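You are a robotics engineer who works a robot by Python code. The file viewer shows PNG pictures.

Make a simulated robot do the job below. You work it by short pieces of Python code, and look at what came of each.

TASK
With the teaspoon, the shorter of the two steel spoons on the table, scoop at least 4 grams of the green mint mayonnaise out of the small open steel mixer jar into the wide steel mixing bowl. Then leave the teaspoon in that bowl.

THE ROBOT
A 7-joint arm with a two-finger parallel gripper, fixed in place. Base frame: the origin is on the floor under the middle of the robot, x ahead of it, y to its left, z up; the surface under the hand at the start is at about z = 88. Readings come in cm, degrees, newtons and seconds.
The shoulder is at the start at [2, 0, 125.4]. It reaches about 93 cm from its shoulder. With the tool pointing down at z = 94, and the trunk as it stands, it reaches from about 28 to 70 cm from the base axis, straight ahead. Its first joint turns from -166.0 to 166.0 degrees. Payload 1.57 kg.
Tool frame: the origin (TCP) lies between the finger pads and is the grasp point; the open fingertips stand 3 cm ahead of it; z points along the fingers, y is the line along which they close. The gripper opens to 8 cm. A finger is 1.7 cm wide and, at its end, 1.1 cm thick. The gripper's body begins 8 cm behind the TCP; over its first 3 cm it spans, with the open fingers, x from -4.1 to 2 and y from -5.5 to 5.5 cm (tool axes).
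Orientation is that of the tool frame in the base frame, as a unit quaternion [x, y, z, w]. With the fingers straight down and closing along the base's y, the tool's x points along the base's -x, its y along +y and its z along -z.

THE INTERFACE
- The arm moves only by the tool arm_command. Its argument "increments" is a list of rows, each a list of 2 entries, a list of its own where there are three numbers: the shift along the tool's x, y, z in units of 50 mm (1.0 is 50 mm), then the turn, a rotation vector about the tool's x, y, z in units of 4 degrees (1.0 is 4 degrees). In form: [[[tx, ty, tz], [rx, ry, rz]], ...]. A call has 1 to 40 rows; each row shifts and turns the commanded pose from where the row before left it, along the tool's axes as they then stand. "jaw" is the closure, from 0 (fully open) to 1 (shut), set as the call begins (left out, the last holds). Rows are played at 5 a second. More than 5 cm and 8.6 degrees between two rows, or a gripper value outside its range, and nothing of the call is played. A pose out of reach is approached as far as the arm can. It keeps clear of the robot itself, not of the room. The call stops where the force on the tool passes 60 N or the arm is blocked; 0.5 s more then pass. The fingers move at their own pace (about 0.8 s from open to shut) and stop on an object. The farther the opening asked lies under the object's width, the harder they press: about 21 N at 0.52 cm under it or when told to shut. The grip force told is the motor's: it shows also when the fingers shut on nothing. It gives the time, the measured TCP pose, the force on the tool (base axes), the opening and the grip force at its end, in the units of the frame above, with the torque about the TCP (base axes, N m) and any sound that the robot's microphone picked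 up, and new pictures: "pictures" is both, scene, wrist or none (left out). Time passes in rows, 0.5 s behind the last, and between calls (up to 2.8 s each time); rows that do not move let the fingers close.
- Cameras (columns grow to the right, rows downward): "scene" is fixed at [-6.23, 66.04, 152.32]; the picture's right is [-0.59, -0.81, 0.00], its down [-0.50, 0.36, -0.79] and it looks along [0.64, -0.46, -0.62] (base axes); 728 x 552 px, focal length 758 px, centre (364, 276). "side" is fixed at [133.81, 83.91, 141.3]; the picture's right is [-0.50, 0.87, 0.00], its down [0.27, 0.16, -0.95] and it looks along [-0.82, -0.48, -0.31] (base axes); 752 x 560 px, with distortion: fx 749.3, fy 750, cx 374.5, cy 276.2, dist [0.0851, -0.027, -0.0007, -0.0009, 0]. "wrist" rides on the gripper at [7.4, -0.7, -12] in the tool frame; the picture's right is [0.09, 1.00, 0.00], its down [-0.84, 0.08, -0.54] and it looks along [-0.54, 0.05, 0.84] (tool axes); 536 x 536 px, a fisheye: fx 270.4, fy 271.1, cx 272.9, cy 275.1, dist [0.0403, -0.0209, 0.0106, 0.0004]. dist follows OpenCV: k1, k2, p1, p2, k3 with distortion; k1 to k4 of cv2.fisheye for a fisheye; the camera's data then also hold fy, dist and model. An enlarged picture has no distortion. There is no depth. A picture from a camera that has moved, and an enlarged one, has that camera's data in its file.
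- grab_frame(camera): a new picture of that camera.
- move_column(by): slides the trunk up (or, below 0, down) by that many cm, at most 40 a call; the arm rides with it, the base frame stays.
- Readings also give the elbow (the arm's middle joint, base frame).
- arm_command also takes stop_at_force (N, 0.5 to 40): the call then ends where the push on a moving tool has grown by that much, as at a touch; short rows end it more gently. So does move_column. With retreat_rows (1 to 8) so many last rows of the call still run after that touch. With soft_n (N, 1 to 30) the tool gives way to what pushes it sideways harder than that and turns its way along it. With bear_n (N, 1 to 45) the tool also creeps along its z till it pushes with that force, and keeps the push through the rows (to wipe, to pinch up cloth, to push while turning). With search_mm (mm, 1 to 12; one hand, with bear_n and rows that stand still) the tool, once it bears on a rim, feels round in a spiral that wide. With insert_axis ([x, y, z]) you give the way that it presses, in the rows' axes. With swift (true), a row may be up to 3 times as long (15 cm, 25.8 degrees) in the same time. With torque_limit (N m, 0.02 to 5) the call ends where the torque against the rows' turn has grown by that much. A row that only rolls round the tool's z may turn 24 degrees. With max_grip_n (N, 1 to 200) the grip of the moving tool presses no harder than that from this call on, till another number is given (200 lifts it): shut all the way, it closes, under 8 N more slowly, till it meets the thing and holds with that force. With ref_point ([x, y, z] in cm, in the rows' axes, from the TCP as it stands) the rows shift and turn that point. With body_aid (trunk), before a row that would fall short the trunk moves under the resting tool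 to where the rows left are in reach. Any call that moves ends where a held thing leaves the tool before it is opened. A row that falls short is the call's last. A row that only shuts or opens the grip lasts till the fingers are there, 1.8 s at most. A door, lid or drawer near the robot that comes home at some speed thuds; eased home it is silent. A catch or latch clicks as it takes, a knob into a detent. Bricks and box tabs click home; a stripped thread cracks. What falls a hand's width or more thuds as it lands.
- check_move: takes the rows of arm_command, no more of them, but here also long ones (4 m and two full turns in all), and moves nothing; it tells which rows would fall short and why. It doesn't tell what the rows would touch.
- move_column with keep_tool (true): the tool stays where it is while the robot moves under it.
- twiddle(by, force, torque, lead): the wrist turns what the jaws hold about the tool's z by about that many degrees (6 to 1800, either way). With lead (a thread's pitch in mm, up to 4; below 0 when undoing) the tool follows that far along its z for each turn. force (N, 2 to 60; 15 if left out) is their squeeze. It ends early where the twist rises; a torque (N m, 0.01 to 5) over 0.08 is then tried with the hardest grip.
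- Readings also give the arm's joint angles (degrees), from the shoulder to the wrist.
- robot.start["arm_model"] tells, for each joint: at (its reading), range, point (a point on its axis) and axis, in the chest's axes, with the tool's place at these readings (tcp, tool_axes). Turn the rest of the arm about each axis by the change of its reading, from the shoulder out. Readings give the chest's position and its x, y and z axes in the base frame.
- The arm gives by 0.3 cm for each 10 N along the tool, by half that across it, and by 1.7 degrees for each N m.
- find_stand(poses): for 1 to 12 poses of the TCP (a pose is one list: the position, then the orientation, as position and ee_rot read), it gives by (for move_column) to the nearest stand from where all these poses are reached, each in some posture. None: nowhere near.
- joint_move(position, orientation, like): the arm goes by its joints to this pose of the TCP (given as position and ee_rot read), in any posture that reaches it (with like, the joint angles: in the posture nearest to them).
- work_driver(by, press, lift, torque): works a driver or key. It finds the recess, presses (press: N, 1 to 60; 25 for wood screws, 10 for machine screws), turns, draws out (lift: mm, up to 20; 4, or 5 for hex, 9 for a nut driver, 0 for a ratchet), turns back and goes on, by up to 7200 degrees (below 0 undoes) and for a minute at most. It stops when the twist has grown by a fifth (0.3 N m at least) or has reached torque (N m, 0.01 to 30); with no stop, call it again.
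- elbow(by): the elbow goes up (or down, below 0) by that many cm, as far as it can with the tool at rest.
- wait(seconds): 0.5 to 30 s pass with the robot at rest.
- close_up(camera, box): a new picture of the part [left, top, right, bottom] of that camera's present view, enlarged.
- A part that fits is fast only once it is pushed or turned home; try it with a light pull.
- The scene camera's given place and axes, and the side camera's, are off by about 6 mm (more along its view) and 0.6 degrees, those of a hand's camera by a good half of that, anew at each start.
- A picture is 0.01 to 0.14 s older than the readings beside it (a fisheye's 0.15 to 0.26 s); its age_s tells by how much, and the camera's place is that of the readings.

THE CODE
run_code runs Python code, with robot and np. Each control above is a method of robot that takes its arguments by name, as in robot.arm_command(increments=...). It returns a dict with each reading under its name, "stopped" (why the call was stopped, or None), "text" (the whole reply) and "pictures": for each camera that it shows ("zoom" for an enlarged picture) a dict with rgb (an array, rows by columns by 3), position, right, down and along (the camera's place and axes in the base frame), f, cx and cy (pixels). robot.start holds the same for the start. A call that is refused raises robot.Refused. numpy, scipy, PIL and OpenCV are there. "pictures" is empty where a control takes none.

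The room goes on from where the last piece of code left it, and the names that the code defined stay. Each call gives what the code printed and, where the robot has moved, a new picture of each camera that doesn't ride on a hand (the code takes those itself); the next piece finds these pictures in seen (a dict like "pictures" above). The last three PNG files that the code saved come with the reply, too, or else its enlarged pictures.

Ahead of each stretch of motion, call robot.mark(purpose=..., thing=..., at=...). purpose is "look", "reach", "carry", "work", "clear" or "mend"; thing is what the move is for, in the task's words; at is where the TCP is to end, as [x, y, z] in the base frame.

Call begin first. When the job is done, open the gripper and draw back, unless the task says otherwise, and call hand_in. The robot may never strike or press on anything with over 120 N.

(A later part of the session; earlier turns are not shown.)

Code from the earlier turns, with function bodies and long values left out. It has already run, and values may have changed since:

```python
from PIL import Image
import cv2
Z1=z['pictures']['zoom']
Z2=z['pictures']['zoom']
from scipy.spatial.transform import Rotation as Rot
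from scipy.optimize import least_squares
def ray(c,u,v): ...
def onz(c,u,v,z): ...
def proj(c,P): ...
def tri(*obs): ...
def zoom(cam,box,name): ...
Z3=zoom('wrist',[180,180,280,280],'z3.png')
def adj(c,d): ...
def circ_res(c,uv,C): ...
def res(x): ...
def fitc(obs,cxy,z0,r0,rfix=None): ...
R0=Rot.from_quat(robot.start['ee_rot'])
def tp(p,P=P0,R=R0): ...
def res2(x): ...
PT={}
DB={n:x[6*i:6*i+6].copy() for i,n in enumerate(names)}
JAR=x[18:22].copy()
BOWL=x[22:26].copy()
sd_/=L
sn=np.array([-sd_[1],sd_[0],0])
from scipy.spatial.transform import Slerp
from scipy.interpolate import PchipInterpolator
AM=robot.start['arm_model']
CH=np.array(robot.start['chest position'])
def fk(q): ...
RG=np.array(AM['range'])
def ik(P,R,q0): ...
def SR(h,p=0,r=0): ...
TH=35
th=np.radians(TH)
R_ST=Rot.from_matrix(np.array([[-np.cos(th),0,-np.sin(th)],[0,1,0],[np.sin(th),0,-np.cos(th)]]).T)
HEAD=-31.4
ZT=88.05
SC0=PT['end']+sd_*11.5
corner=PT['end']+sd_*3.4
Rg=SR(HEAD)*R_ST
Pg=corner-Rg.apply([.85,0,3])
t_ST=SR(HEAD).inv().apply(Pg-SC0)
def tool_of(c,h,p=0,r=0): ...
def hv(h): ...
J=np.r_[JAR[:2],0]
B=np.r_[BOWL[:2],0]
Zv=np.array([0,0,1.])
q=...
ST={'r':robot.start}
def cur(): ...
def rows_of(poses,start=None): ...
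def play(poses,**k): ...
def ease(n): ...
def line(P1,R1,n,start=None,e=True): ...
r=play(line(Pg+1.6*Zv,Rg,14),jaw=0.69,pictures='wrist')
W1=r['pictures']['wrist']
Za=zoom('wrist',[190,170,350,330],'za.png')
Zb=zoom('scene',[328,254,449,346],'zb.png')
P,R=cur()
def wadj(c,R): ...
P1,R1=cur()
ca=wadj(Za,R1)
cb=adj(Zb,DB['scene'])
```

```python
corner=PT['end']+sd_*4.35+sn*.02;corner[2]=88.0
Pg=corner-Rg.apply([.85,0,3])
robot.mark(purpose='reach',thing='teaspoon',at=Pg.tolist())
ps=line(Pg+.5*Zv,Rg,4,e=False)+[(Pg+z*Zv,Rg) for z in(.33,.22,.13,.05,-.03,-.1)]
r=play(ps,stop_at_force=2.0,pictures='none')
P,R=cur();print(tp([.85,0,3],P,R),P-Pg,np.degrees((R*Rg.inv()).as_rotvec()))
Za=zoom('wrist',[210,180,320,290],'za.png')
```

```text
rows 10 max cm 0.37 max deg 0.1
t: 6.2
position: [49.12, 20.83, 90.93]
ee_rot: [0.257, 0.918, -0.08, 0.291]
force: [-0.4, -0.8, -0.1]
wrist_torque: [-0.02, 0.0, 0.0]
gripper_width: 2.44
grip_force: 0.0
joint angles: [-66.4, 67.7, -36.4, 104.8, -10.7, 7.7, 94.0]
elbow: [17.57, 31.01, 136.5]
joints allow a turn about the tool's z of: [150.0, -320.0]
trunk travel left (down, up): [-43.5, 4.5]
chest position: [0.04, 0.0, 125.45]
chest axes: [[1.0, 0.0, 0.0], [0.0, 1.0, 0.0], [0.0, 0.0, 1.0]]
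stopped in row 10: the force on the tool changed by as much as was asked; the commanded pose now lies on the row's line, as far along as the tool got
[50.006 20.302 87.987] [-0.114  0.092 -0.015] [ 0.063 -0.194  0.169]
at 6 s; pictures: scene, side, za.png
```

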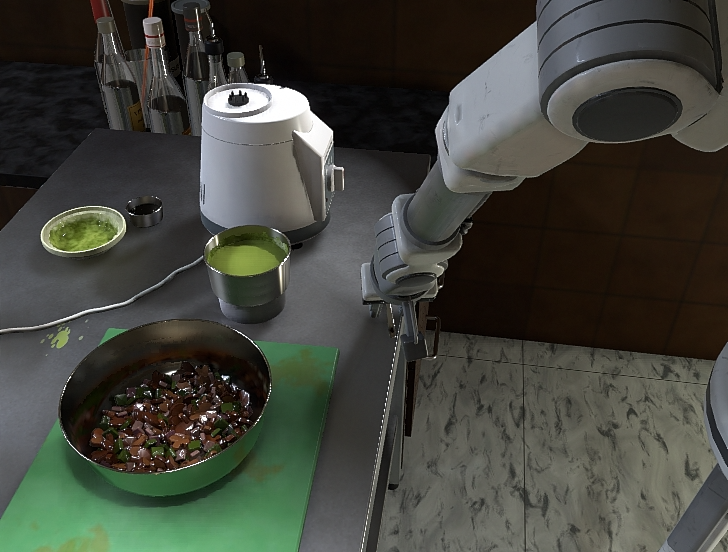

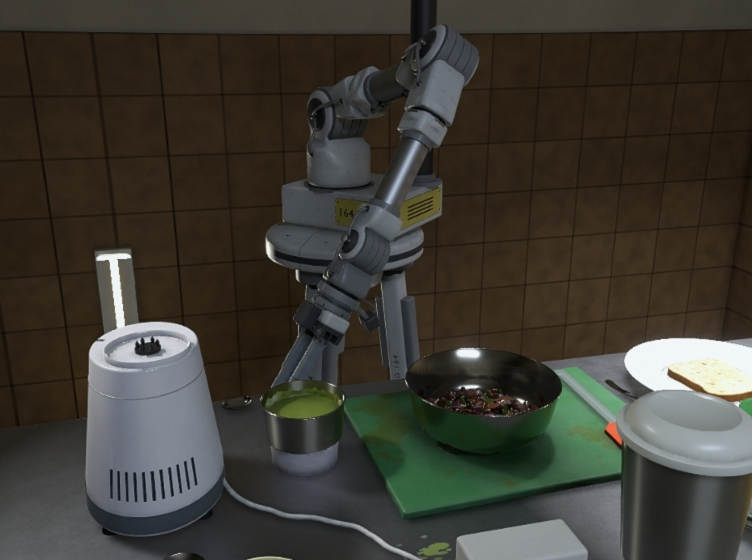

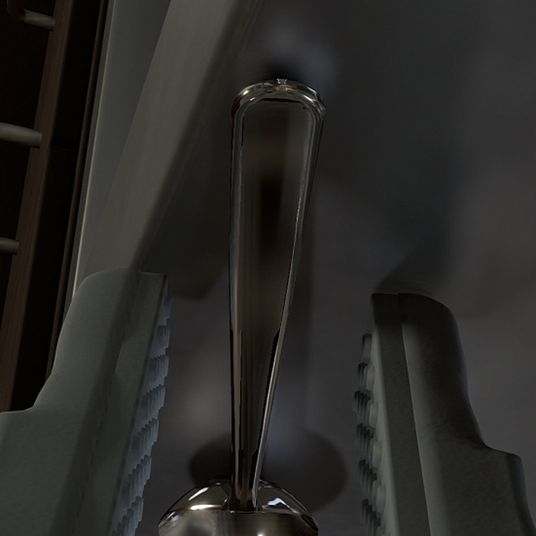

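```python
P,R=cur()
r=play([(P+.03*Zv,R)]*3,jaw=1.0,pictures='none')
PG,RGr=cur()
Zg=zoom('wrist',[210,180,320,290],'za.png')
Zs=zoom('side',[200,340,325,433],'zb.png')
```

```text
rows 3 max cm 0.03 max deg 0.0
t: 7.6
position: [49.12, 20.83, 90.93]
ee_rot: [0.257, 0.918, -0.08, 0.291]
force: [-1.0, 0.4, -1.5]
mean force: [-0.1, 0.29, -0.34]
wrist_torque: [0.01, 0.0, 0.02]
gripper_width: 0.68
grip_force: 21.0
joint angles: [-66.4, 67.7, -36.4, 104.8, -10.7, 7.7, 94.0]
elbow: [17.57, 31.01, 136.5]
joints allow a turn about the tool's z of: [150.0, -320.0]
trunk travel left (down, up): [-43.5, 4.5]
chest position: [0.04, 0.0, 125.46]
chest axes: [[1.0, 0.0, 0.0], [0.0, 1.0, 0.0], [0.0, 0.0, 1.0]]
at 8 s; pictures: scene, side, za.png, zb.png
```

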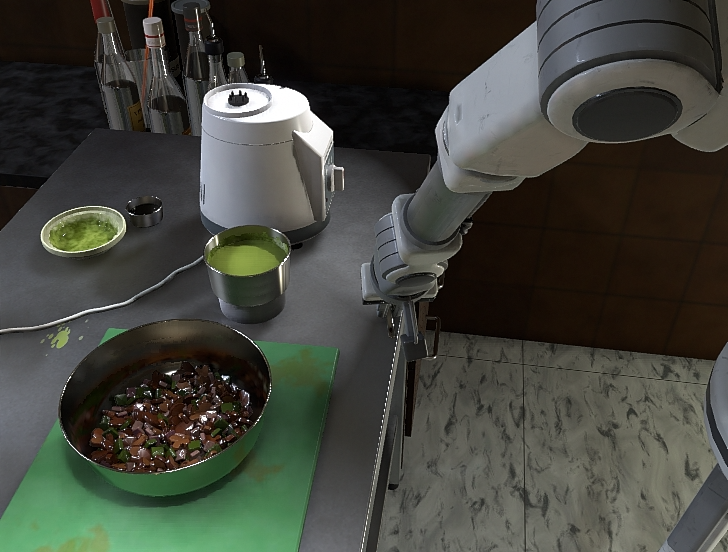

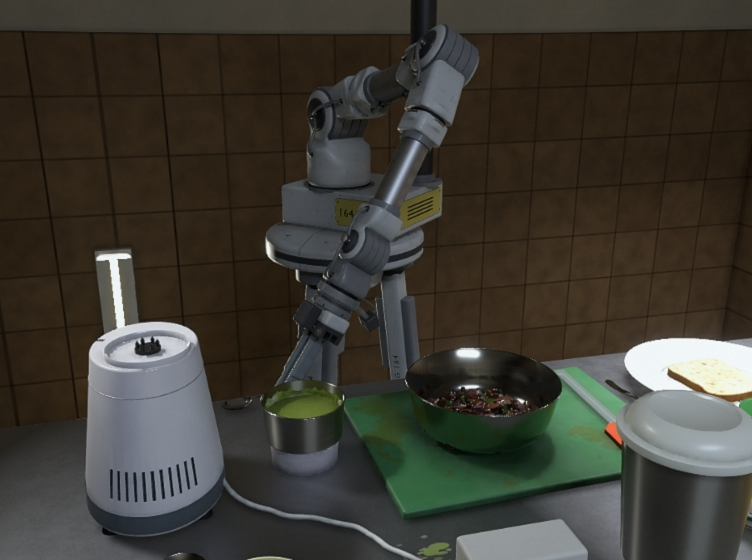

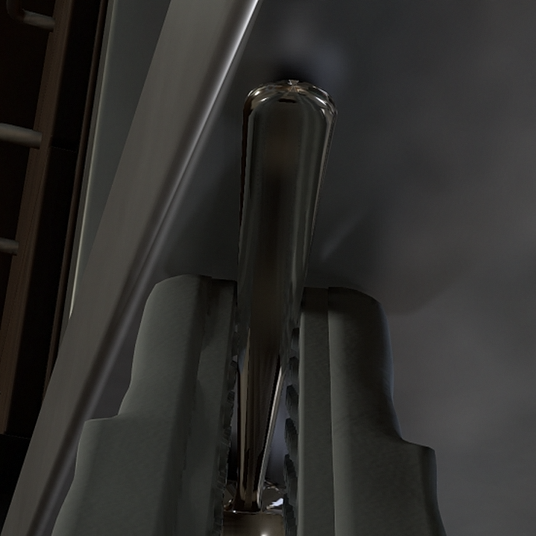

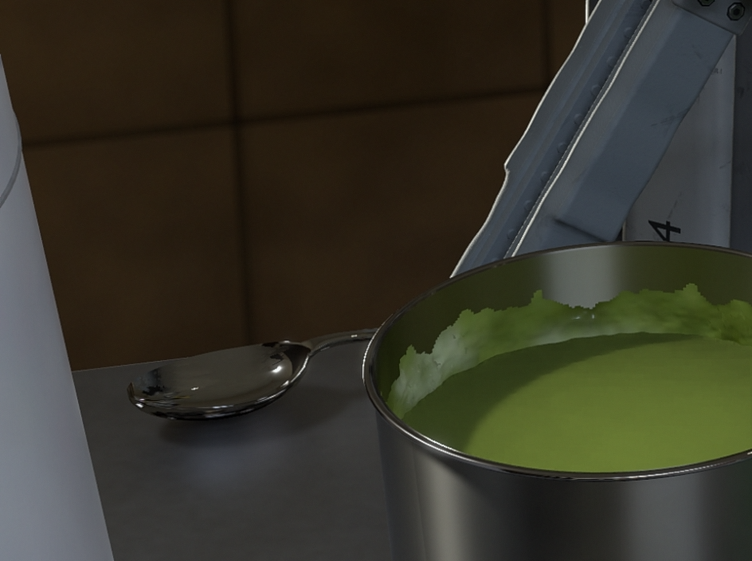

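```python
from scipy.interpolate import CubicSpline
SC0=PT['end']+sd_*11.5+sn*.05;SC0[2]=89.12
t_ST=SR(HEAD).inv().apply(PG-SC0);R_ST=SR(HEAD).inv()*RGr;print(t_ST)
def sp_now():
    P,R=cur();S=R*R_ST.inv();return np.r_[P-S.apply(t_ST),S.as_euler('ZYX',degrees=True)]
def spath(keys,start=None):
    ts=[0]+[k[0] for k in keys];Y=np.array([sp_now() if start is None else start]+[k[1] for k in keys],float)
    f=PchipInterpolator([-1]+ts+[ts[-1]+1],np.vstack([Y[0],Y,Y[-1]]))
    return f(np.arange(1,ts[-1]+1))
def sposes(Y):return [tool_of(y[:3],*y[3:]) for y in Y]
H=30
def jk(a,z,p,r=0):return np.r_[J+a*hv(H)+z*Zv,H,p,r]
Y=spath([(4,np.r_[SC0[:2]+[.2,.6],94.5,HEAD+5,0,0]),(9,[58.8,25,100.5,3,17,0]),(16,jk(-1.2,98.2,48))])
ps=sposes(Y)
print(np.c_[Y,[tp([.85,0,3],*p) for p in ps]].round(1))
print(robot.check_move(increments=rows_of(ps))['text'])
robot.mark(purpose='carry',thing='teaspoon',at=ps[-1][0].tolist())
r=play(ps,pictures='none');print(sp_now())
Zw=zoom('wrist',[210,180,320,290],'za.png')
Zs=zoom('side',[235,335,375,440],'zb.png')
Zc=zoom('scene',[185,180,335,294],'zc.png')
```

```text
[-8.32  -0.012  1.81 ]
[[ 56.2  16.5  89.7 -31.    0.    0.   50.   20.3  88.6]
 [ 56.3  16.7  91.2 -29.9   0.    0.   50.   20.3  90. ]
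 [ 56.3  16.9  92.9 -28.3   0.    0.   49.9  20.3  91.8]
 [ 56.4  17.1  94.5 -26.4   0.    0.   49.9  20.3  93.4]
 [ 56.7  17.9  95.9 -22.8   1.2   0.   49.9  20.7  95. ]
 [ 57.1  19.5  97.5 -16.9   4.2   0.   50.1  21.6  96.9]
 [ 57.7  21.4  99.   -9.8   8.3   0.   50.4  22.7  98.9]
 [ 58.3  23.4 100.1  -2.8  12.8   0.   50.9  23.8 100.6]
 [ 58.8  25.  100.5   3.   17.    0.   51.5  24.6 101.5]
 [ 59.3  26.4 100.4   8.   21.5   0.   52.1  25.4 102. ]
 [ 59.8  27.8 100.   13.2  27.    0.   53.   26.2 102.3]
 [ 60.3  29.2  99.6  18.2  32.9   0.   53.9  27.1 102.6]
 [ 60.8  30.4  99.1  22.8  38.6   0.   54.9  27.9 102.8]
 [ 61.2  31.5  98.7  26.6  43.4   0.   55.7  28.7 102.8]
 [ 61.4  32.2  98.3  29.1  46.8   0.   56.4  29.3 102.9]
 [ 61.5  32.4  98.2  30.   48.    0.   56.6  29.5 102.9]]
every row is in reach
rows 16 max cm 2.32 max deg 8.35
t: 11.3
position: [57.93, 30.27, 105.64]
ee_rot: [-0.256, 0.96, -0.026, -0.109]
force: [1.7, -0.3, -1.0]
wrist_torque: [0.03, 0.04, -0.02]
gripper_width: 0.68
grip_force: 20.8
joint angles: [-22.5, 72.0, 20.3, 35.5, -18.7, 87.5, 4.4]
elbow: [33.94, 14.67, 133.34]
joints allow a turn about the tool's z of: [180.0, -180.0]
trunk travel left (down, up): [-43.5, 4.5]
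chest position: [0.05, 0.01, 125.45]
chest axes: [[1.0, 0.0, -0.0001], [0.0, 1.0, -0.0001], [0.0001, 0.0001, 1.0]]
[61.58  32.393 98.246 29.947 47.999  0.162]
at 11 s; pictures: scene, side, za.png, zb.png, zc.png
```

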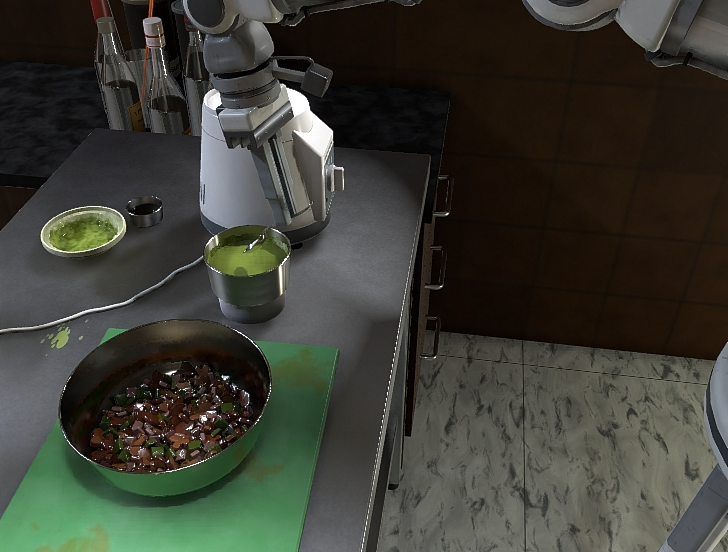

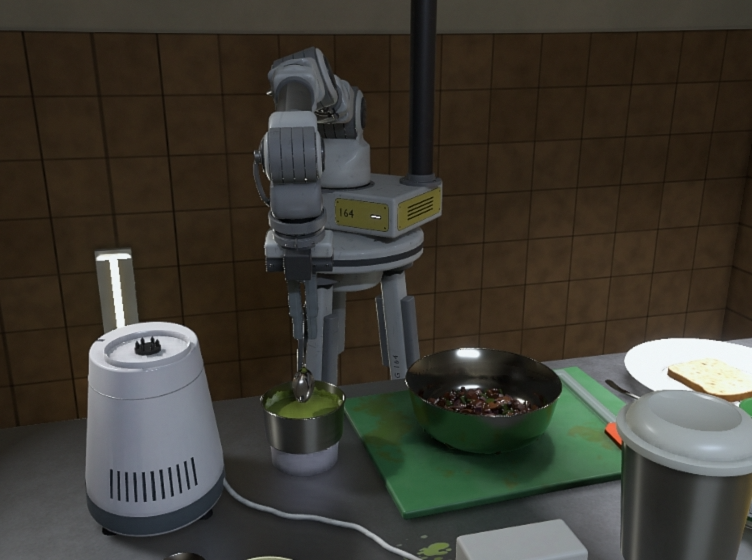

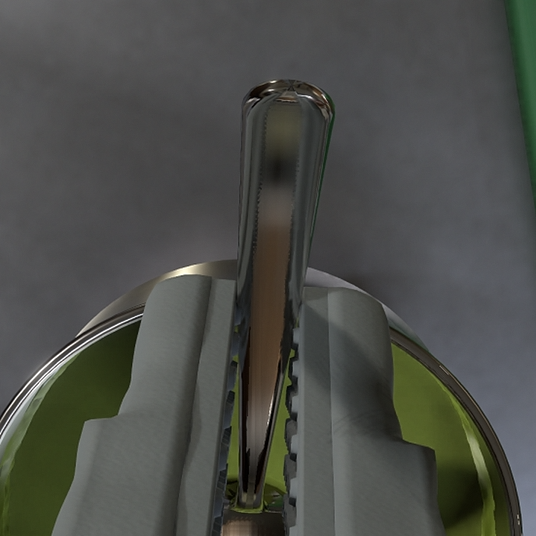

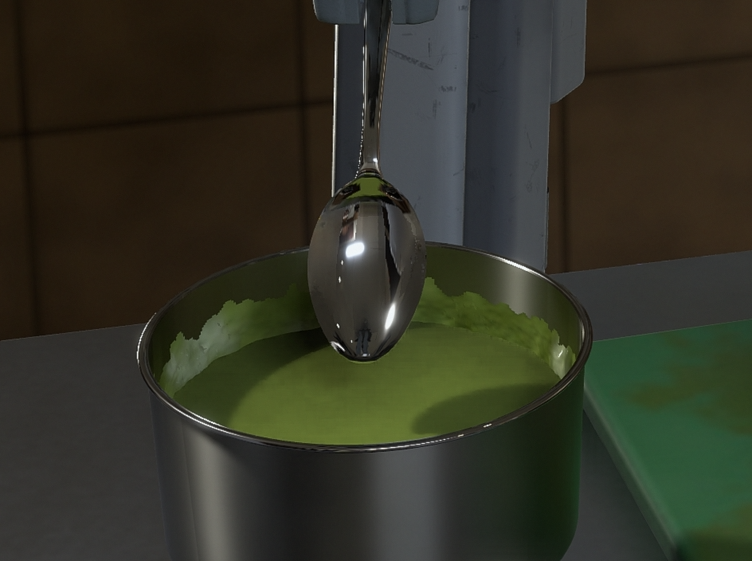

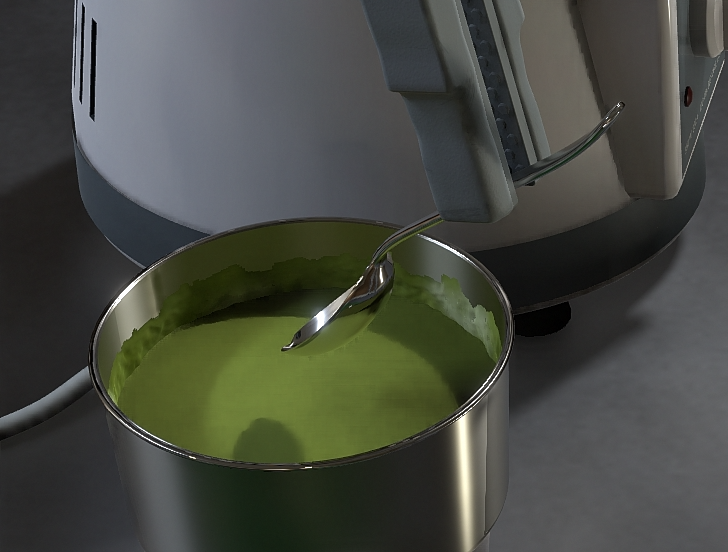

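```python
cs=adj(Zs,DB['side']);cc=adj(Zc,DB['scene']);y=sp_now();S=SR(*y[3:])
def insp(p):return S.inv().apply(p-y[:3])
for nm,a,b in[('tip',(283,349),(363,361)),('neck',(375,262),(369,174))]:
    p,e=tri((cc,*a),(cs,*b));print(nm,p,insp(p),e)
def onplane(c,u,v,off=0):
    o,d=ray(c,u,v);n=S.apply([0,1,0]);return insp(o+d*((y[:3]-o)@n+off)/(d@n))
for uv in[(283,349),(375,262),(390,241),(410,229),(438,217),(520,180),(570,154),(600,130),(622,104)]:print(uv,onplane(cc,*uv))
print('near rim',onplane(cc,335,312,1.43),onplane(cc,345,305,1.43))
for uv in[(308,265),(427,262)]:
    o,d=ray(cs,*uv);n=S.apply([0,0,1]);print(insp(o+d*((y[:3]-o)@n)/(d@n))))
print('finger corner',insp(tp([.85,0,3],*cur())),insp(tp([-.85,0,3],*cur())))
body=np.array([[2.3,0,0],[1.3,1.15,0],[0,1.45,0],[1.2,0,-.8],[0,0,-1.1],[-1.2,0,-.95],[-2.3,0,-.1],[-4,0,-.1],[-5.5,0,-.5],[-5.85,1.5,-.12],[-6.55,1.5,-.62],[-7.3,1.5,-1.12],[-7.3,0,-1.12],[-8,1.5,-.1],[-9,0,-1.1],[-10,0,-1.12],[-11.5,0,-1]])
def clear(Y):
    for y in Y:
        p=y[:3]+SR(*y[3:]).apply(body);rr=np.linalg.norm(p[:,:2]-JAR[:2],axis=1)
        rw=np.interp(p[:,2],[91.5,96.5],[4.8,5.15])
        d=np.where(p[:,2]<96.5,np.abs(rr-rw),np.hypot(rr-5.22,p[:,2]-96.5)-.15)
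        print(round((y[:3]-J)@hv(H),2),y[2].round(2),y[4].round(1),'clear',d.min().round(2),d.argmin(),'low',p[:,2].min().round(2),'neck',p[6,2].round(2),'tip',p[0,2].round(2))
keys=[(4,jk(-.7,95.0,47)),(7,jk(.5,93.8,40)),(10,jk(1.6,93.45,35)),(13,jk(1.75,94.5,27)),(16,jk(1.6,96.1,15)),(19,jk(1.2,98.0,4)),(22,jk(.8,99.3,0))]
Y=spath(keys);clear(Y)
print(robot.check_move(increments=rows_of(sposes(Y)))['text'])
```

```text
Traceback (most recent call last):
  File "code13", line 11
    o,d=ray(cs,*uv);n=S.apply([0,0,1]);print(insp(o+d*((y[:3]-o)@n)/(d@n))))
                                                                           ^
SyntaxError: unmatched ')'
at 11 s; pictures: none, as the robot has not moved
```

```python
cs=adj(Zs,DB['side']);cc=adj(Zc,DB['scene']);y=sp_now();S=SR(*y[3:])
def insp(p):return S.inv().apply(p-y[:3])
for nm,a,b in[('tip',(283,349),(363,361)),('neck',(375,262),(369,174))]:
    p,e=tri((cc,*a),(cs,*b));print(nm,p,insp(p),e)
def onplane(c,u,v,off=0,ax=[0,1,0]):
    o,d=ray(c,u,v);n=S.apply(ax);return insp(o+d*((y[:3]-o)@n+off)/(d@n))
for uv in[(283,349),(375,262),(390,241),(410,229),(438,217),(520,180),(570,154),(600,130),(622,104)]:print(uv,onplane(cc,*uv))
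print('near rim',onplane(cc,335,312,1.43),onplane(cc,345,305,1.43))
for uv in[(308,265),(427,262)]:print(onplane(cs,*uv,0,[0,0,1]))
print('finger corner',insp(tp([.85,0,3],*cur())),insp(tp([-.85,0,3],*cur())))
body=np.array([[2.3,0,0],[1.3,1.15,0],[0,1.45,0],[1.2,0,-.8],[0,0,-1.1],[-1.2,0,-.95],[-2.3,0,-.1],[-4,0,-.1],[-5.5,0,-.5],[-5.85,1.5,-.12],[-6.55,1.5,-.62],[-7.3,1.5,-1.12],[-7.3,0,-1.12],[-8,1.5,-.1],[-9,0,-1.1],[-10,0,-1.12],[-11.5,0,-1]])
def clear(Y):
    for y in Y:
        p=y[:3]+SR(*y[3:]).apply(body);rr=np.linalg.norm(p[:,:2]-JAR[:2],axis=1)
        rw=np.interp(p[:,2],[91.5,96.5],[4.8,5.15])
        d=np.where(p[:,2]<96.5,np.abs(rr-rw),np.hypot(rr-5.22,p[:,2]-96.5)-.15)
        print(round((y[:3]-J)@hv(H),2),y[2].round(2),y[4].round(1),'clear',d.min().round(2),d.argmin(),'low',p[:,2].min().round(2),'neck',p[6,2].round(2),'tip',p[0,2].round(2))
keys=[(4,jk(-.7,95.0,47)),(7,jk(.5,93.8,40)),(10,jk(1.6,93.45,35)),(13,jk(1.75,94.5,27)),(16,jk(1.6,96.1,15)),(19,jk(1.2,98.0,4)),(22,jk(.8,99.3,0))]
Y=spath(keys);clear(Y)
print(robot.check_move(increments=rows_of(sposes(Y)))['text'])
```

```text
tip [63.028 33.298 96.24 ] [ 2.633  0.061 -0.075] [0.11, 0.11]
neck [60.491 31.784 99.747] [-1.95   0.017  0.077] [0.07, 0.07]
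(283, 349) [ 2.863 -0.    -0.112]
(375, 262) [-1.84   0.     0.055]
(390, 241) [-2.744  0.     0.207]
(410, 229) [-3.544  0.     0.113]
(438, 217) [-4.533  0.    -0.105]
(520, 180) [-7.395 -0.    -0.694]
(570, 154) [-9.16   0.    -0.979]
(600, 130) [-10.379   0.     -0.997]
(622, 104) [-11.438   0.     -0.862]
near rim [-1.08   1.43  -0.133] [-1.516  1.43  -0.16 ]
[ 0.235 -1.417 -0.   ]
[0.166 1.427 0.   ]
finger corner [-7.288 -0.001 -1.133] [-5.898  0.    -0.154]
-1.14 97.84 47.9 clear 2.88 5 low 96.13 neck 99.48 tip 96.13
-1.03 96.89 47.7 clear 2.6 5 low 95.18 neck 98.52 tip 95.18
-0.88 95.8 47.4 clear 2.53 7 low 94.11 neck 97.43 tip 94.11
-0.7 95.0 47.0 clear 2.04 7 low 93.32 neck 96.61 tip 93.32
-0.39 94.49 45.4 clear 1.53 8 low 92.86 neck 96.06 tip 92.86
0.06 94.07 42.6 clear 1.14 8 low 92.52 neck 95.56 tip 92.52
0.5 93.8 40.0 clear 0.89 10 low 92.32 neck 95.2 tip 92.32
0.94 93.63 38.3 clear 0.65 10 low 92.2 neck 94.98 tip 92.2
1.36 93.5 36.8 clear 0.33 12 low 92.12 neck 94.8 tip 92.12
1.6 93.45 35.0 clear 0.07 11 low 92.11 neck 94.69 tip 92.13
1.68 93.63 32.7 clear -0.0 11 low 92.31 neck 94.79 tip 92.38
1.73 94.04 30.0 clear 0.09 12 low 92.75 neck 95.1 tip 92.89
1.75 94.5 27.0 clear 0.17 12 low 93.24 neck 95.46 tip 93.46
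1.73 94.97 23.3 clear 0.24 12 low 93.76 neck 95.79 tip 94.06
1.67 95.52 19.1 clear 0.36 12 low 94.37 neck 96.18 tip 94.77
1.6 96.1 15.0 clear 0.51 12 low 95.02 neck 96.6 tip 95.5
1.49 96.74 10.9 clear 0.69 12 low 95.66 neck 97.07 tip 96.3
1.35 97.41 6.9 clear 0.9 12 low 96.32 neck 97.58 tip 97.13
1.2 98.0 4.0 clear 1.15 12 low 96.9 neck 98.06 tip 97.84
1.04 98.57 2.1 clear 1.47 12 low 97.47 neck 98.55 tip 98.48
0.87 99.08 0.6 clear 1.81 12 low 97.98 neck 99.0 tip 99.05
0.8 99.3 0.0 clear 1.96 12 low 98.18 neck 99.2 tip 99.3
every row is in reach
at 11 s; pictures: scene, side
```

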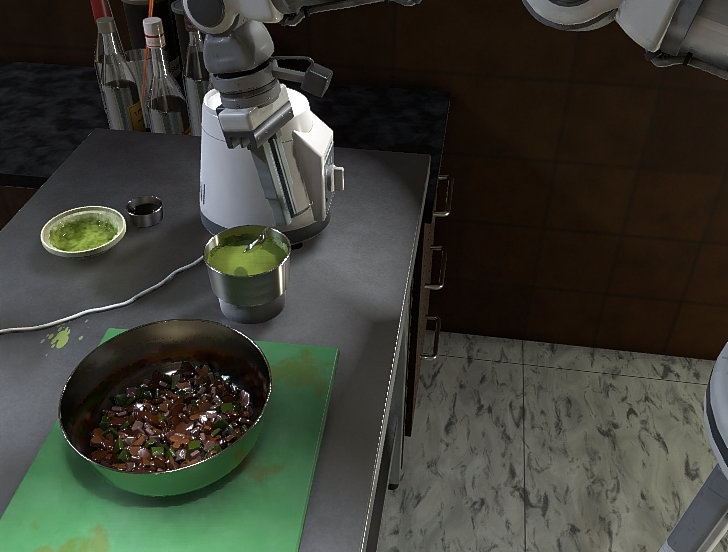

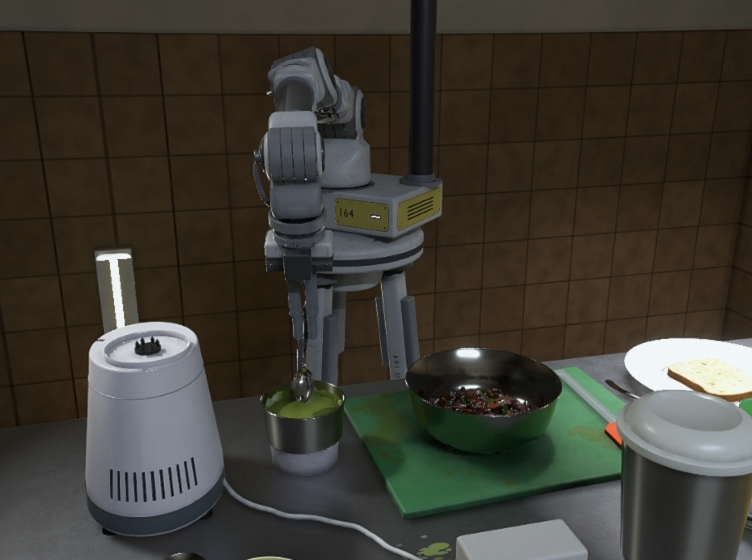

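```python
t_ST=t_ST-np.array([.35,0,0])
body=np.array([[2.35,0,0],[1.3,1.15,0],[0,1.45,0],[1.2,0,-.8],[0,0,-1.1],[-1.2,0,-.95],[-2.3,0,-.1],[-4.3,0,-.15],[-5.8,0,-.5],[-6.25,1.5,-.15],[-6.95,1.5,-.64],[-7.64,1.5,-1.13],[-7.64,0,-1.13],[-8.3,1.5,-.1],[-9.3,0,-1.1],[-10.3,0,-1.12],[-11.8,0,-1]])
keys=[(4,jk(-.6,94.9,47)),(7,jk(.5,93.85,41)),(10,jk(1.5,93.5,37)),(13,jk(1.65,94.5,28.5)),(16,jk(1.5,96.1,15.5)),(19,jk(1.1,98.0,4)),(22,jk(.6,99.2,0))]
Y=spath(keys);clear(Y)
```

```text
-0.92 97.59 47.9 clear 2.95 5 low 95.85 neck 99.23 tip 95.85
-0.84 96.68 47.7 clear 2.75 5 low 94.94 neck 98.31 tip 94.94
-0.73 95.65 47.4 clear 2.5 7 low 93.92 neck 97.27 tip 93.92
-0.6 94.9 47.0 clear 1.99 7 low 93.18 neck 96.51 tip 93.18
-0.33 94.46 45.6 clear 1.66 8 low 92.78 neck 96.03 tip 92.78
0.09 94.09 43.2 clear 1.26 8 low 92.49 neck 95.6 tip 92.49
0.5 93.85 41.0 clear 1.13 8 low 92.31 neck 95.28 tip 92.31
0.9 93.68 39.7 clear 0.98 10 low 92.18 neck 95.07 tip 92.18
1.28 93.55 38.5 clear 0.79 12 low 92.09 neck 94.9 tip 92.09
1.5 93.5 37.0 clear 0.55 12 low 92.09 neck 94.8 tip 92.09
1.58 93.67 34.8 clear 0.46 12 low 92.33 neck 94.9 tip 92.33
1.63 94.06 31.8 clear 0.52 12 low 92.75 neck 95.19 tip 92.82
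1.65 94.5 28.5 clear 0.61 12 low 93.22 neck 95.51 tip 93.38
1.63 94.97 24.5 clear 0.62 10 low 93.74 neck 95.83 tip 93.99
1.57 95.52 19.9 clear 0.65 10 low 94.36 neck 96.21 tip 94.72
1.5 96.1 15.5 clear 0.76 10 low 95.01 neck 96.62 tip 95.47
1.4 96.74 11.2 clear 0.94 10 low 95.66 neck 97.09 tip 96.29
1.25 97.42 7.0 clear 1.15 8 low 96.33 neck 97.6 tip 97.13
1.1 98.0 4.0 clear 1.34 8 low 96.9 neck 98.06 tip 97.84
0.9 98.53 2.1 clear 1.62 8 low 97.43 neck 98.51 tip 98.44
0.7 99.0 0.6 clear 1.91 8 low 97.9 neck 98.92 tip 98.97
0.6 99.2 0.0 clear 2.05 8 low 98.07 neck 99.1 tip 99.2
at 11 s; pictures: none, as the robot has not moved
```

```python
ps=sposes(Y)
robot.mark(purpose='work',thing='mint mayonnaise',at=ps[-1][0].tolist())
r=play(ps,stop_at_force=3.5,pictures='none');print(sp_now())
Zw=zoom('wrist',[210,180,320,290],'za.png')
Zs=zoom('side',[243,345,368,438],'zb.png')
Zc=zoom('scene',[190,195,311,287],'zc.png')
```

```text
rows 22 max cm 1.06 max deg 4.59
t: 16.6
position: [55.75, 28.8, 100.97]
ee_rot: [-0.248, 0.921, 0.081, 0.288]
force: [0.1, 0.1, -0.2]
wrist_torque: [-0.01, -0.01, -0.01]
gripper_width: 0.67
grip_force: 20.7
joint angles: [-29.5, 47.0, -2.5, 104.1, -28.7, -6.7, 27.8]
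elbow: [26.86, 14.01, 147.42]
joints allow a turn about the tool's z of: [310.0, -300.0]
trunk travel left (down, up): [-43.5, 4.5]
chest position: [0.05, 0.0, 125.46]
chest axes: [[1.0, 0.0, -0.0001], [0.0, 1.0, 0.0], [0.0001, 0.0, 1.0]]
[63.234 33.158 99.114 30.089  0.306  0.209]
at 17 s; pictures: scene, side, za.png, zb.png, zc.png
```

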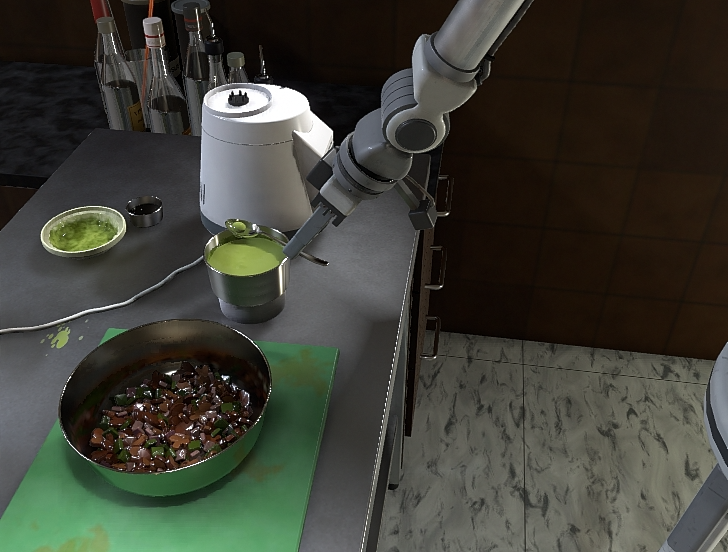

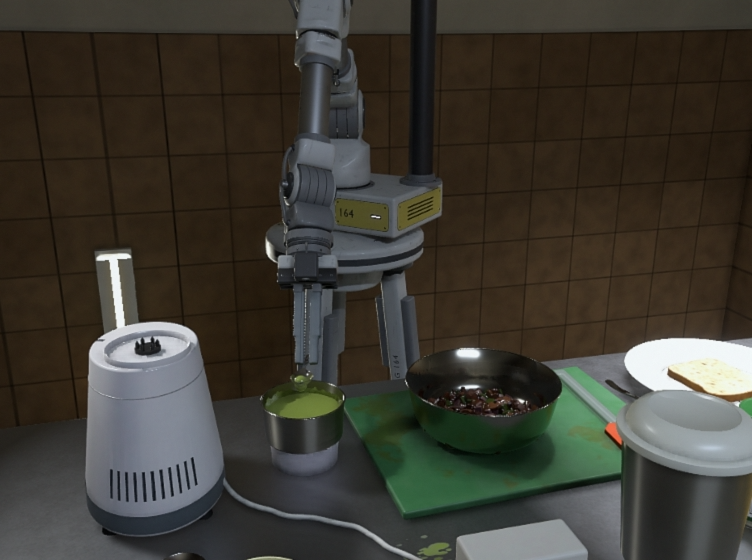

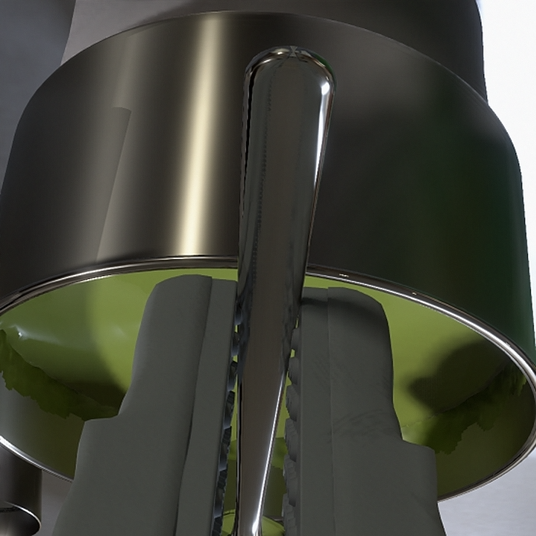

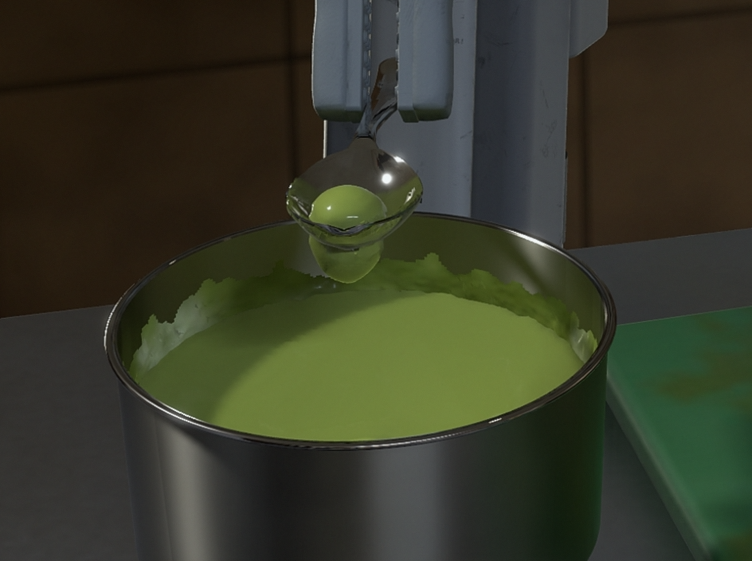

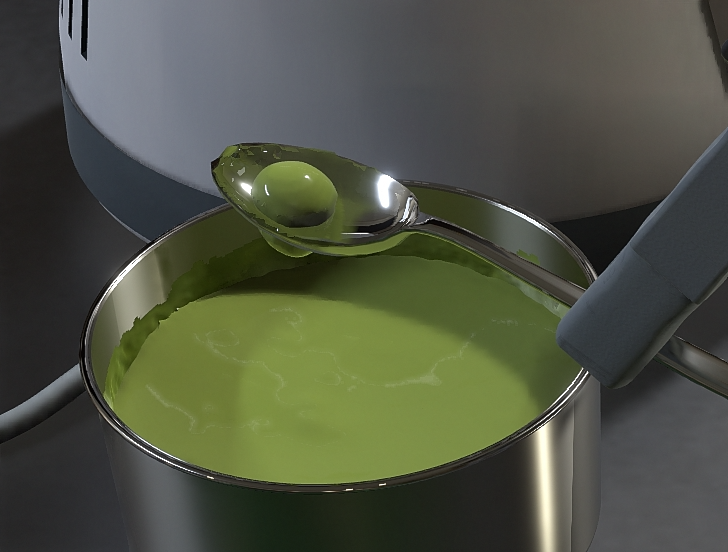

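```python
cs=adj(Zs,DB['side']);cc=adj(Zc,DB['scene']);y=sp_now();S=SR(*y[3:])
for nm,a,b in[('tip',(217,158),(345,231)),('neck',(419,216),(366,139)),('blob top',(293,180),(348,200)),('blob bottom',(295,250),(347,280))]:
    p,e=tri((cc,*a),(cs,*b));print(nm,p,insp(p),e)
print('mayo',fitc([('scene',Zc,[(135,355),(170,313),(230,288),(330,257),(420,255),(500,277)]),('side',Zs,[(145,372),(200,325),(300,297),(400,291),(480,302),(560,337)])],JAR[:2],95,4.4))
print('rim',np.array(circ_res(cc,[(80,365),(350,491),(600,300)],JAR)),np.array(circ_res(cs,[(104,340),(616,318),(350,449)],JAR)))
Zw2=zoom('wrist',[200,230,330,360],'za.png')
Zs2=zoom('side',[280,360,326,400],'zb.png')
Zc2=zoom('scene',[218,208,272,248],'zc.png')
```

```text
tip [ 64.903  34.299 100.072] [2.012 0.154 0.969] [0.02, 0.02]
neck [60.85  31.974 99.966] [-2.66   0.174  0.838] [0.04, 0.04]
blob top [63.474 33.362 99.948] [0.306 0.06  0.836] [0.02, 0.02]
blob bottom [63.632 33.409 98.173] [ 0.476  0.014 -0.938] [0.01, 0.01]
mayo (array([94.913,  4.939]), np.float64(0.09617881720010805))
rim [ 0.012 -0.011 -0.098] [ 0.047 -0.008  0.014]
at 17 s; pictures: za.png, zb.png, zc.png
```

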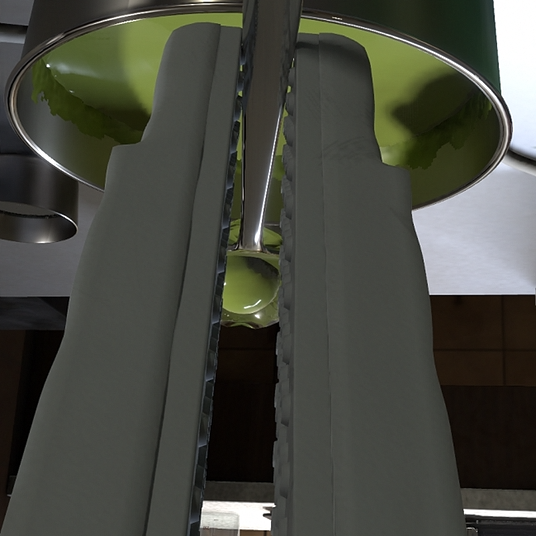

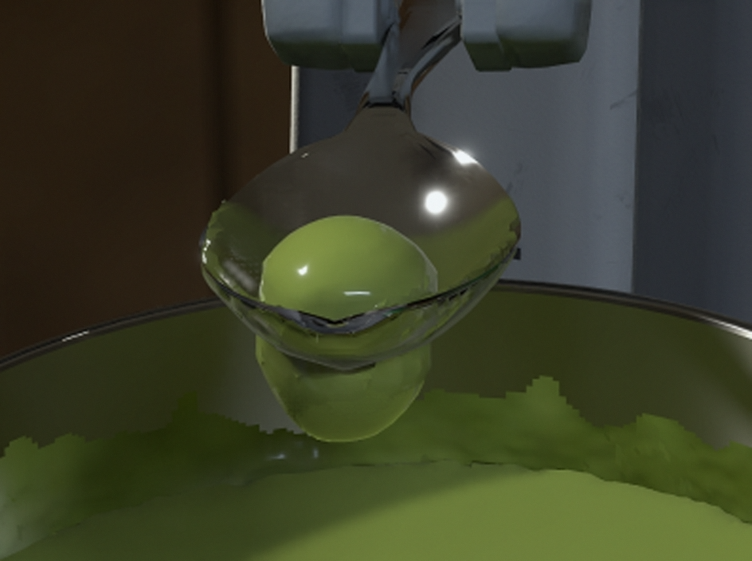

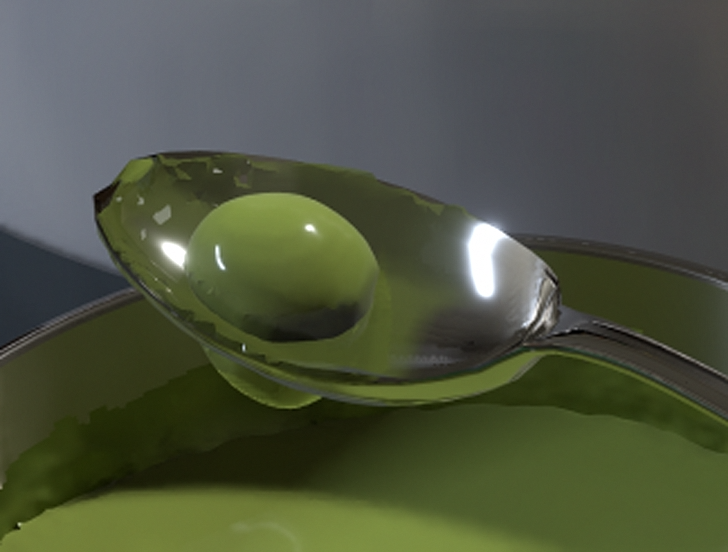

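```python
P,R=cur()
def overlay(Z,c,pts3,name,scale=1):
    im=Z['rgb'].copy()
    for u,v in proj(c,pts3):cv2.circle(im,(int(round(u)),int(round(v))),2,(255,0,0),-1)
    Image.fromarray(im).save(name)
fp=[tp([sx*.85,sy,z],P,R) for sx in(-1,1) for sy in(-1.44,-.34,.34,1.44) for z in(3,)]
overlay(Zc,cc,fp,'za.png');overlay(Zs,cs,fp,'zb.png')
acc=np.mean([robot.close_up(camera='scene',box=[203,220,297,291])['pictures']['zoom']['rgb'].astype(float) for i in range(3)],0)
g=acc[...,1];hp=g-cv2.GaussianBlur(g,(0,0),18)
Image.fromarray(np.clip(128+cv2.GaussianBlur(hp,(0,0),1.2)*12,0,255).astype(np.uint8)).save('zc.png')
```

```text
at 17 s; pictures: za.png, zb.png, zc.png
```

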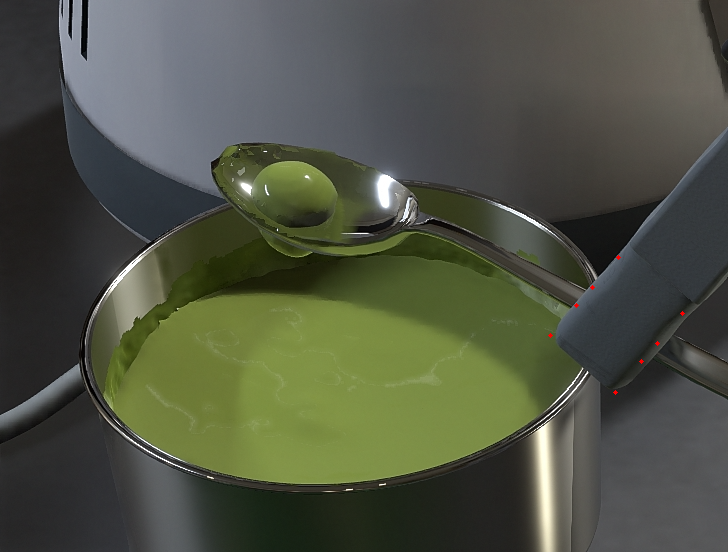

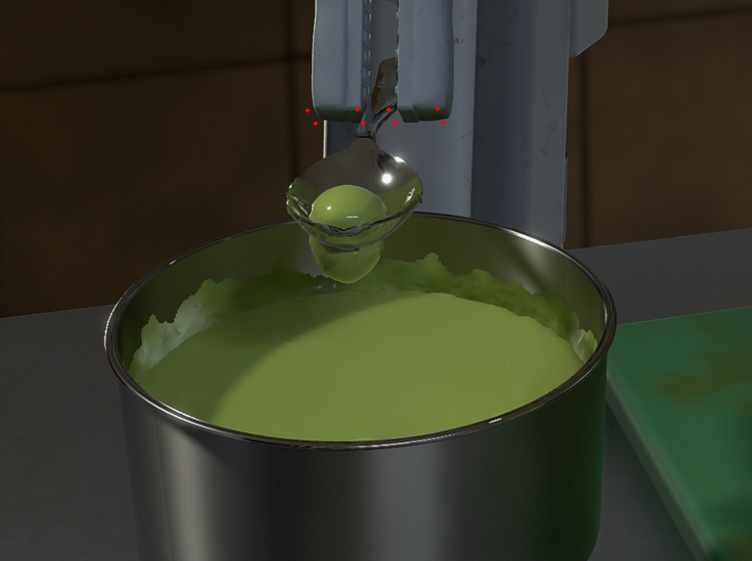

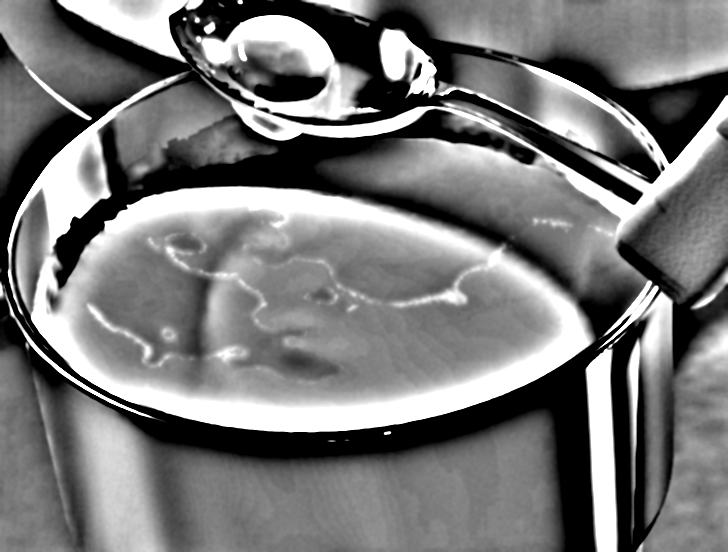

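```python
def regrip_model(dc,dp):
    global t_ST,R_ST
    Q=Rot.from_euler('Y',dp,degrees=True)
    t_ST=Q.inv().apply(t_ST-np.array(dc));R_ST=Q.inv()*R_ST
    for i,(xx,yy) in zip((9,10,11,12),((-.85,1.5),(0,1.5),(.85,1.5),(.85,0))):body[i]=t_ST+R_ST.apply([xx,yy,3])
regrip_model([-.25,.12,.86],-5.5)
print(t_ST,sp_now(),body[9:13])
keys=[(5,jk(.3,97.6,30)),(8,jk(.7,95.5,41)),(11,jk(1.6,94.2,39)),(15,jk(2.3,93.55,34))]
Y=spath(keys);clear(Y)
Y2=spath([(2,jk(2.25,94.9,23)),(4,jk(2.0,97.1,7.5)),(6,jk(1.5,98.8,-2)),(8,jk(1.0,99.4,-3))],start=Y[-1]);print();clear(Y2)
a=np.array(rows_of(sposes(np.vstack([Y,Y2]))));print(np.linalg.norm(a[:,1],axis=1)*4)
```

```text
[-8.29  -0.132  1.753] [62.963 33.136 99.976 30.069 -5.194  0.21 ] [[-6.072  1.38  -0.43 ]
 [-6.811  1.38  -0.851]
 [-7.549  1.379 -1.271]
 [-7.545 -0.121 -1.275]]
0.38 99.82 -2.3 clear 2.41 10 low 98.24 neck 99.63 tip 99.91
0.36 99.42 4.9 clear 2.78 8 low 98.32 neck 99.51 tip 99.21
0.33 98.85 14.2 clear 3.01 0 low 97.78 neck 99.32 tip 98.27
0.31 98.22 23.3 clear 2.71 0 low 97.01 neck 99.03 tip 97.28
0.3 97.6 30.0 clear 2.81 0 low 96.31 neck 98.66 tip 96.42
0.36 96.92 34.9 clear 2.79 0 low 95.57 neck 98.15 tip 95.57
0.52 96.15 39.2 clear 2.69 0 low 94.67 neck 97.53 tip 94.67
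0.7 95.5 41.0 clear 2.5 0 low 93.96 neck 96.93 tip 93.96
0.97 94.98 40.7 clear 2.14 10 low 93.45 neck 96.4 tip 93.45
1.31 94.53 39.9 clear 1.68 10 low 93.02 neck 95.92 tip 93.02
1.6 94.2 39.0 clear 1.31 11 low 92.72 neck 95.57 tip 92.72
1.84 93.96 37.7 clear 0.93 11 low 92.52 neck 95.29 tip 92.52
2.06 93.75 36.1 clear 0.56 11 low 92.37 neck 95.03 tip 92.37
2.23 93.61 34.6 clear 0.32 11 low 92.27 neck 94.83 tip 92.27
2.3 93.55 34.0 clear 0.26 11 low 92.22 neck 94.75 tip 92.24

2.29 94.02 30.1 clear 0.1 11 low 92.72 neck 95.08 tip 92.84
2.25 94.9 23.0 clear 0.03 12 low 93.69 neck 95.71 tip 93.98
2.16 95.97 15.1 clear 0.17 12 low 94.88 neck 96.47 tip 95.36
2.0 97.1 7.5 clear 0.39 12 low 96.01 neck 97.3 tip 96.79
1.77 98.08 1.5 clear 0.62 12 low 96.98 neck 98.04 tip 98.02
1.5 98.8 -2.0 clear 0.94 12 low 97.26 neck 98.62 tip 98.88
1.19 99.21 -2.7 clear 1.37 12 low 97.58 neck 99.0 tip 99.32
1.0 99.4 -3.0 clear 1.6 12 low 97.73 neck 99.18 tip 99.52
[2.909 7.225 9.29  9.104 6.667 4.94  4.252 1.808 0.328 0.772 0.899 1.263
 1.665 1.451 0.621 3.892 7.108 7.886 7.614 5.996 3.504 0.726 0.274]
at 17 s; pictures: none, as the robot has not moved
```

```python
keys=[(6,jk(.4,97.6,31)),(9,jk(.8,95.5,41)),(12,jk(1.65,94.2,39.5)),(16,jk(2.3,93.55,35.5))]
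Y=spath(keys);clear(Y[-4:]);ps=sposes(Y)
robot.mark(purpose='work',thing='mint mayonnaise',at=ps[-1][0].tolist())
r=play(ps+[ps[-1]]*3,stop_at_force=2.5,pictures='none');print(sp_now())
Zw=zoom('wrist',[210,170,320,280],'za.png')
Zs=zoom('side',[243,345,368,438],'zb.png')
Zc=zoom('scene',[190,195,311,287],'zc.png')
```

```text
1.87 93.96 38.5 clear 1.03 11 low 92.5 neck 95.32 tip 92.5
2.08 93.75 37.2 clear 0.71 11 low 92.33 neck 95.06 tip 92.33
2.24 93.61 36.0 clear 0.5 11 low 92.22 neck 94.88 tip 92.22
2.3 93.55 35.5 clear 0.44 11 low 92.19 neck 94.8 tip 92.19
rows 19 max cm 0.78 max deg 8.14
t: 21.7
position: [59.53, 31.29, 99.73]
ee_rot: [-0.259, 0.965, -0.012, -0.046]
force: [-0.5, -0.6, 0.5]
mean force: [-0.03, -0.08, -0.38]
wrist_torque: [-0.01, 0.0, -0.02]
gripper_width: 0.67
grip_force: 21.2
joint angles: [-20.9, 73.5, 22.1, 42.6, -22.2, 72.3, 6.6]
elbow: [34.63, 13.94, 132.9]
joints allow a turn about the tool's z of: [180.0, -190.0]
trunk travel left (down, up): [-43.5, 4.5]
chest position: [0.04, 0.0, 125.46]
chest axes: [[1.0, 0.0, 0.0], [0.0, 1.0, 0.0], [0.0, 0.0, 1.0]]
[64.476 34.277 93.531 29.885 35.081 -0.231]
at 22 s; pictures: scene, side, za.png, zb.png, zc.png
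```

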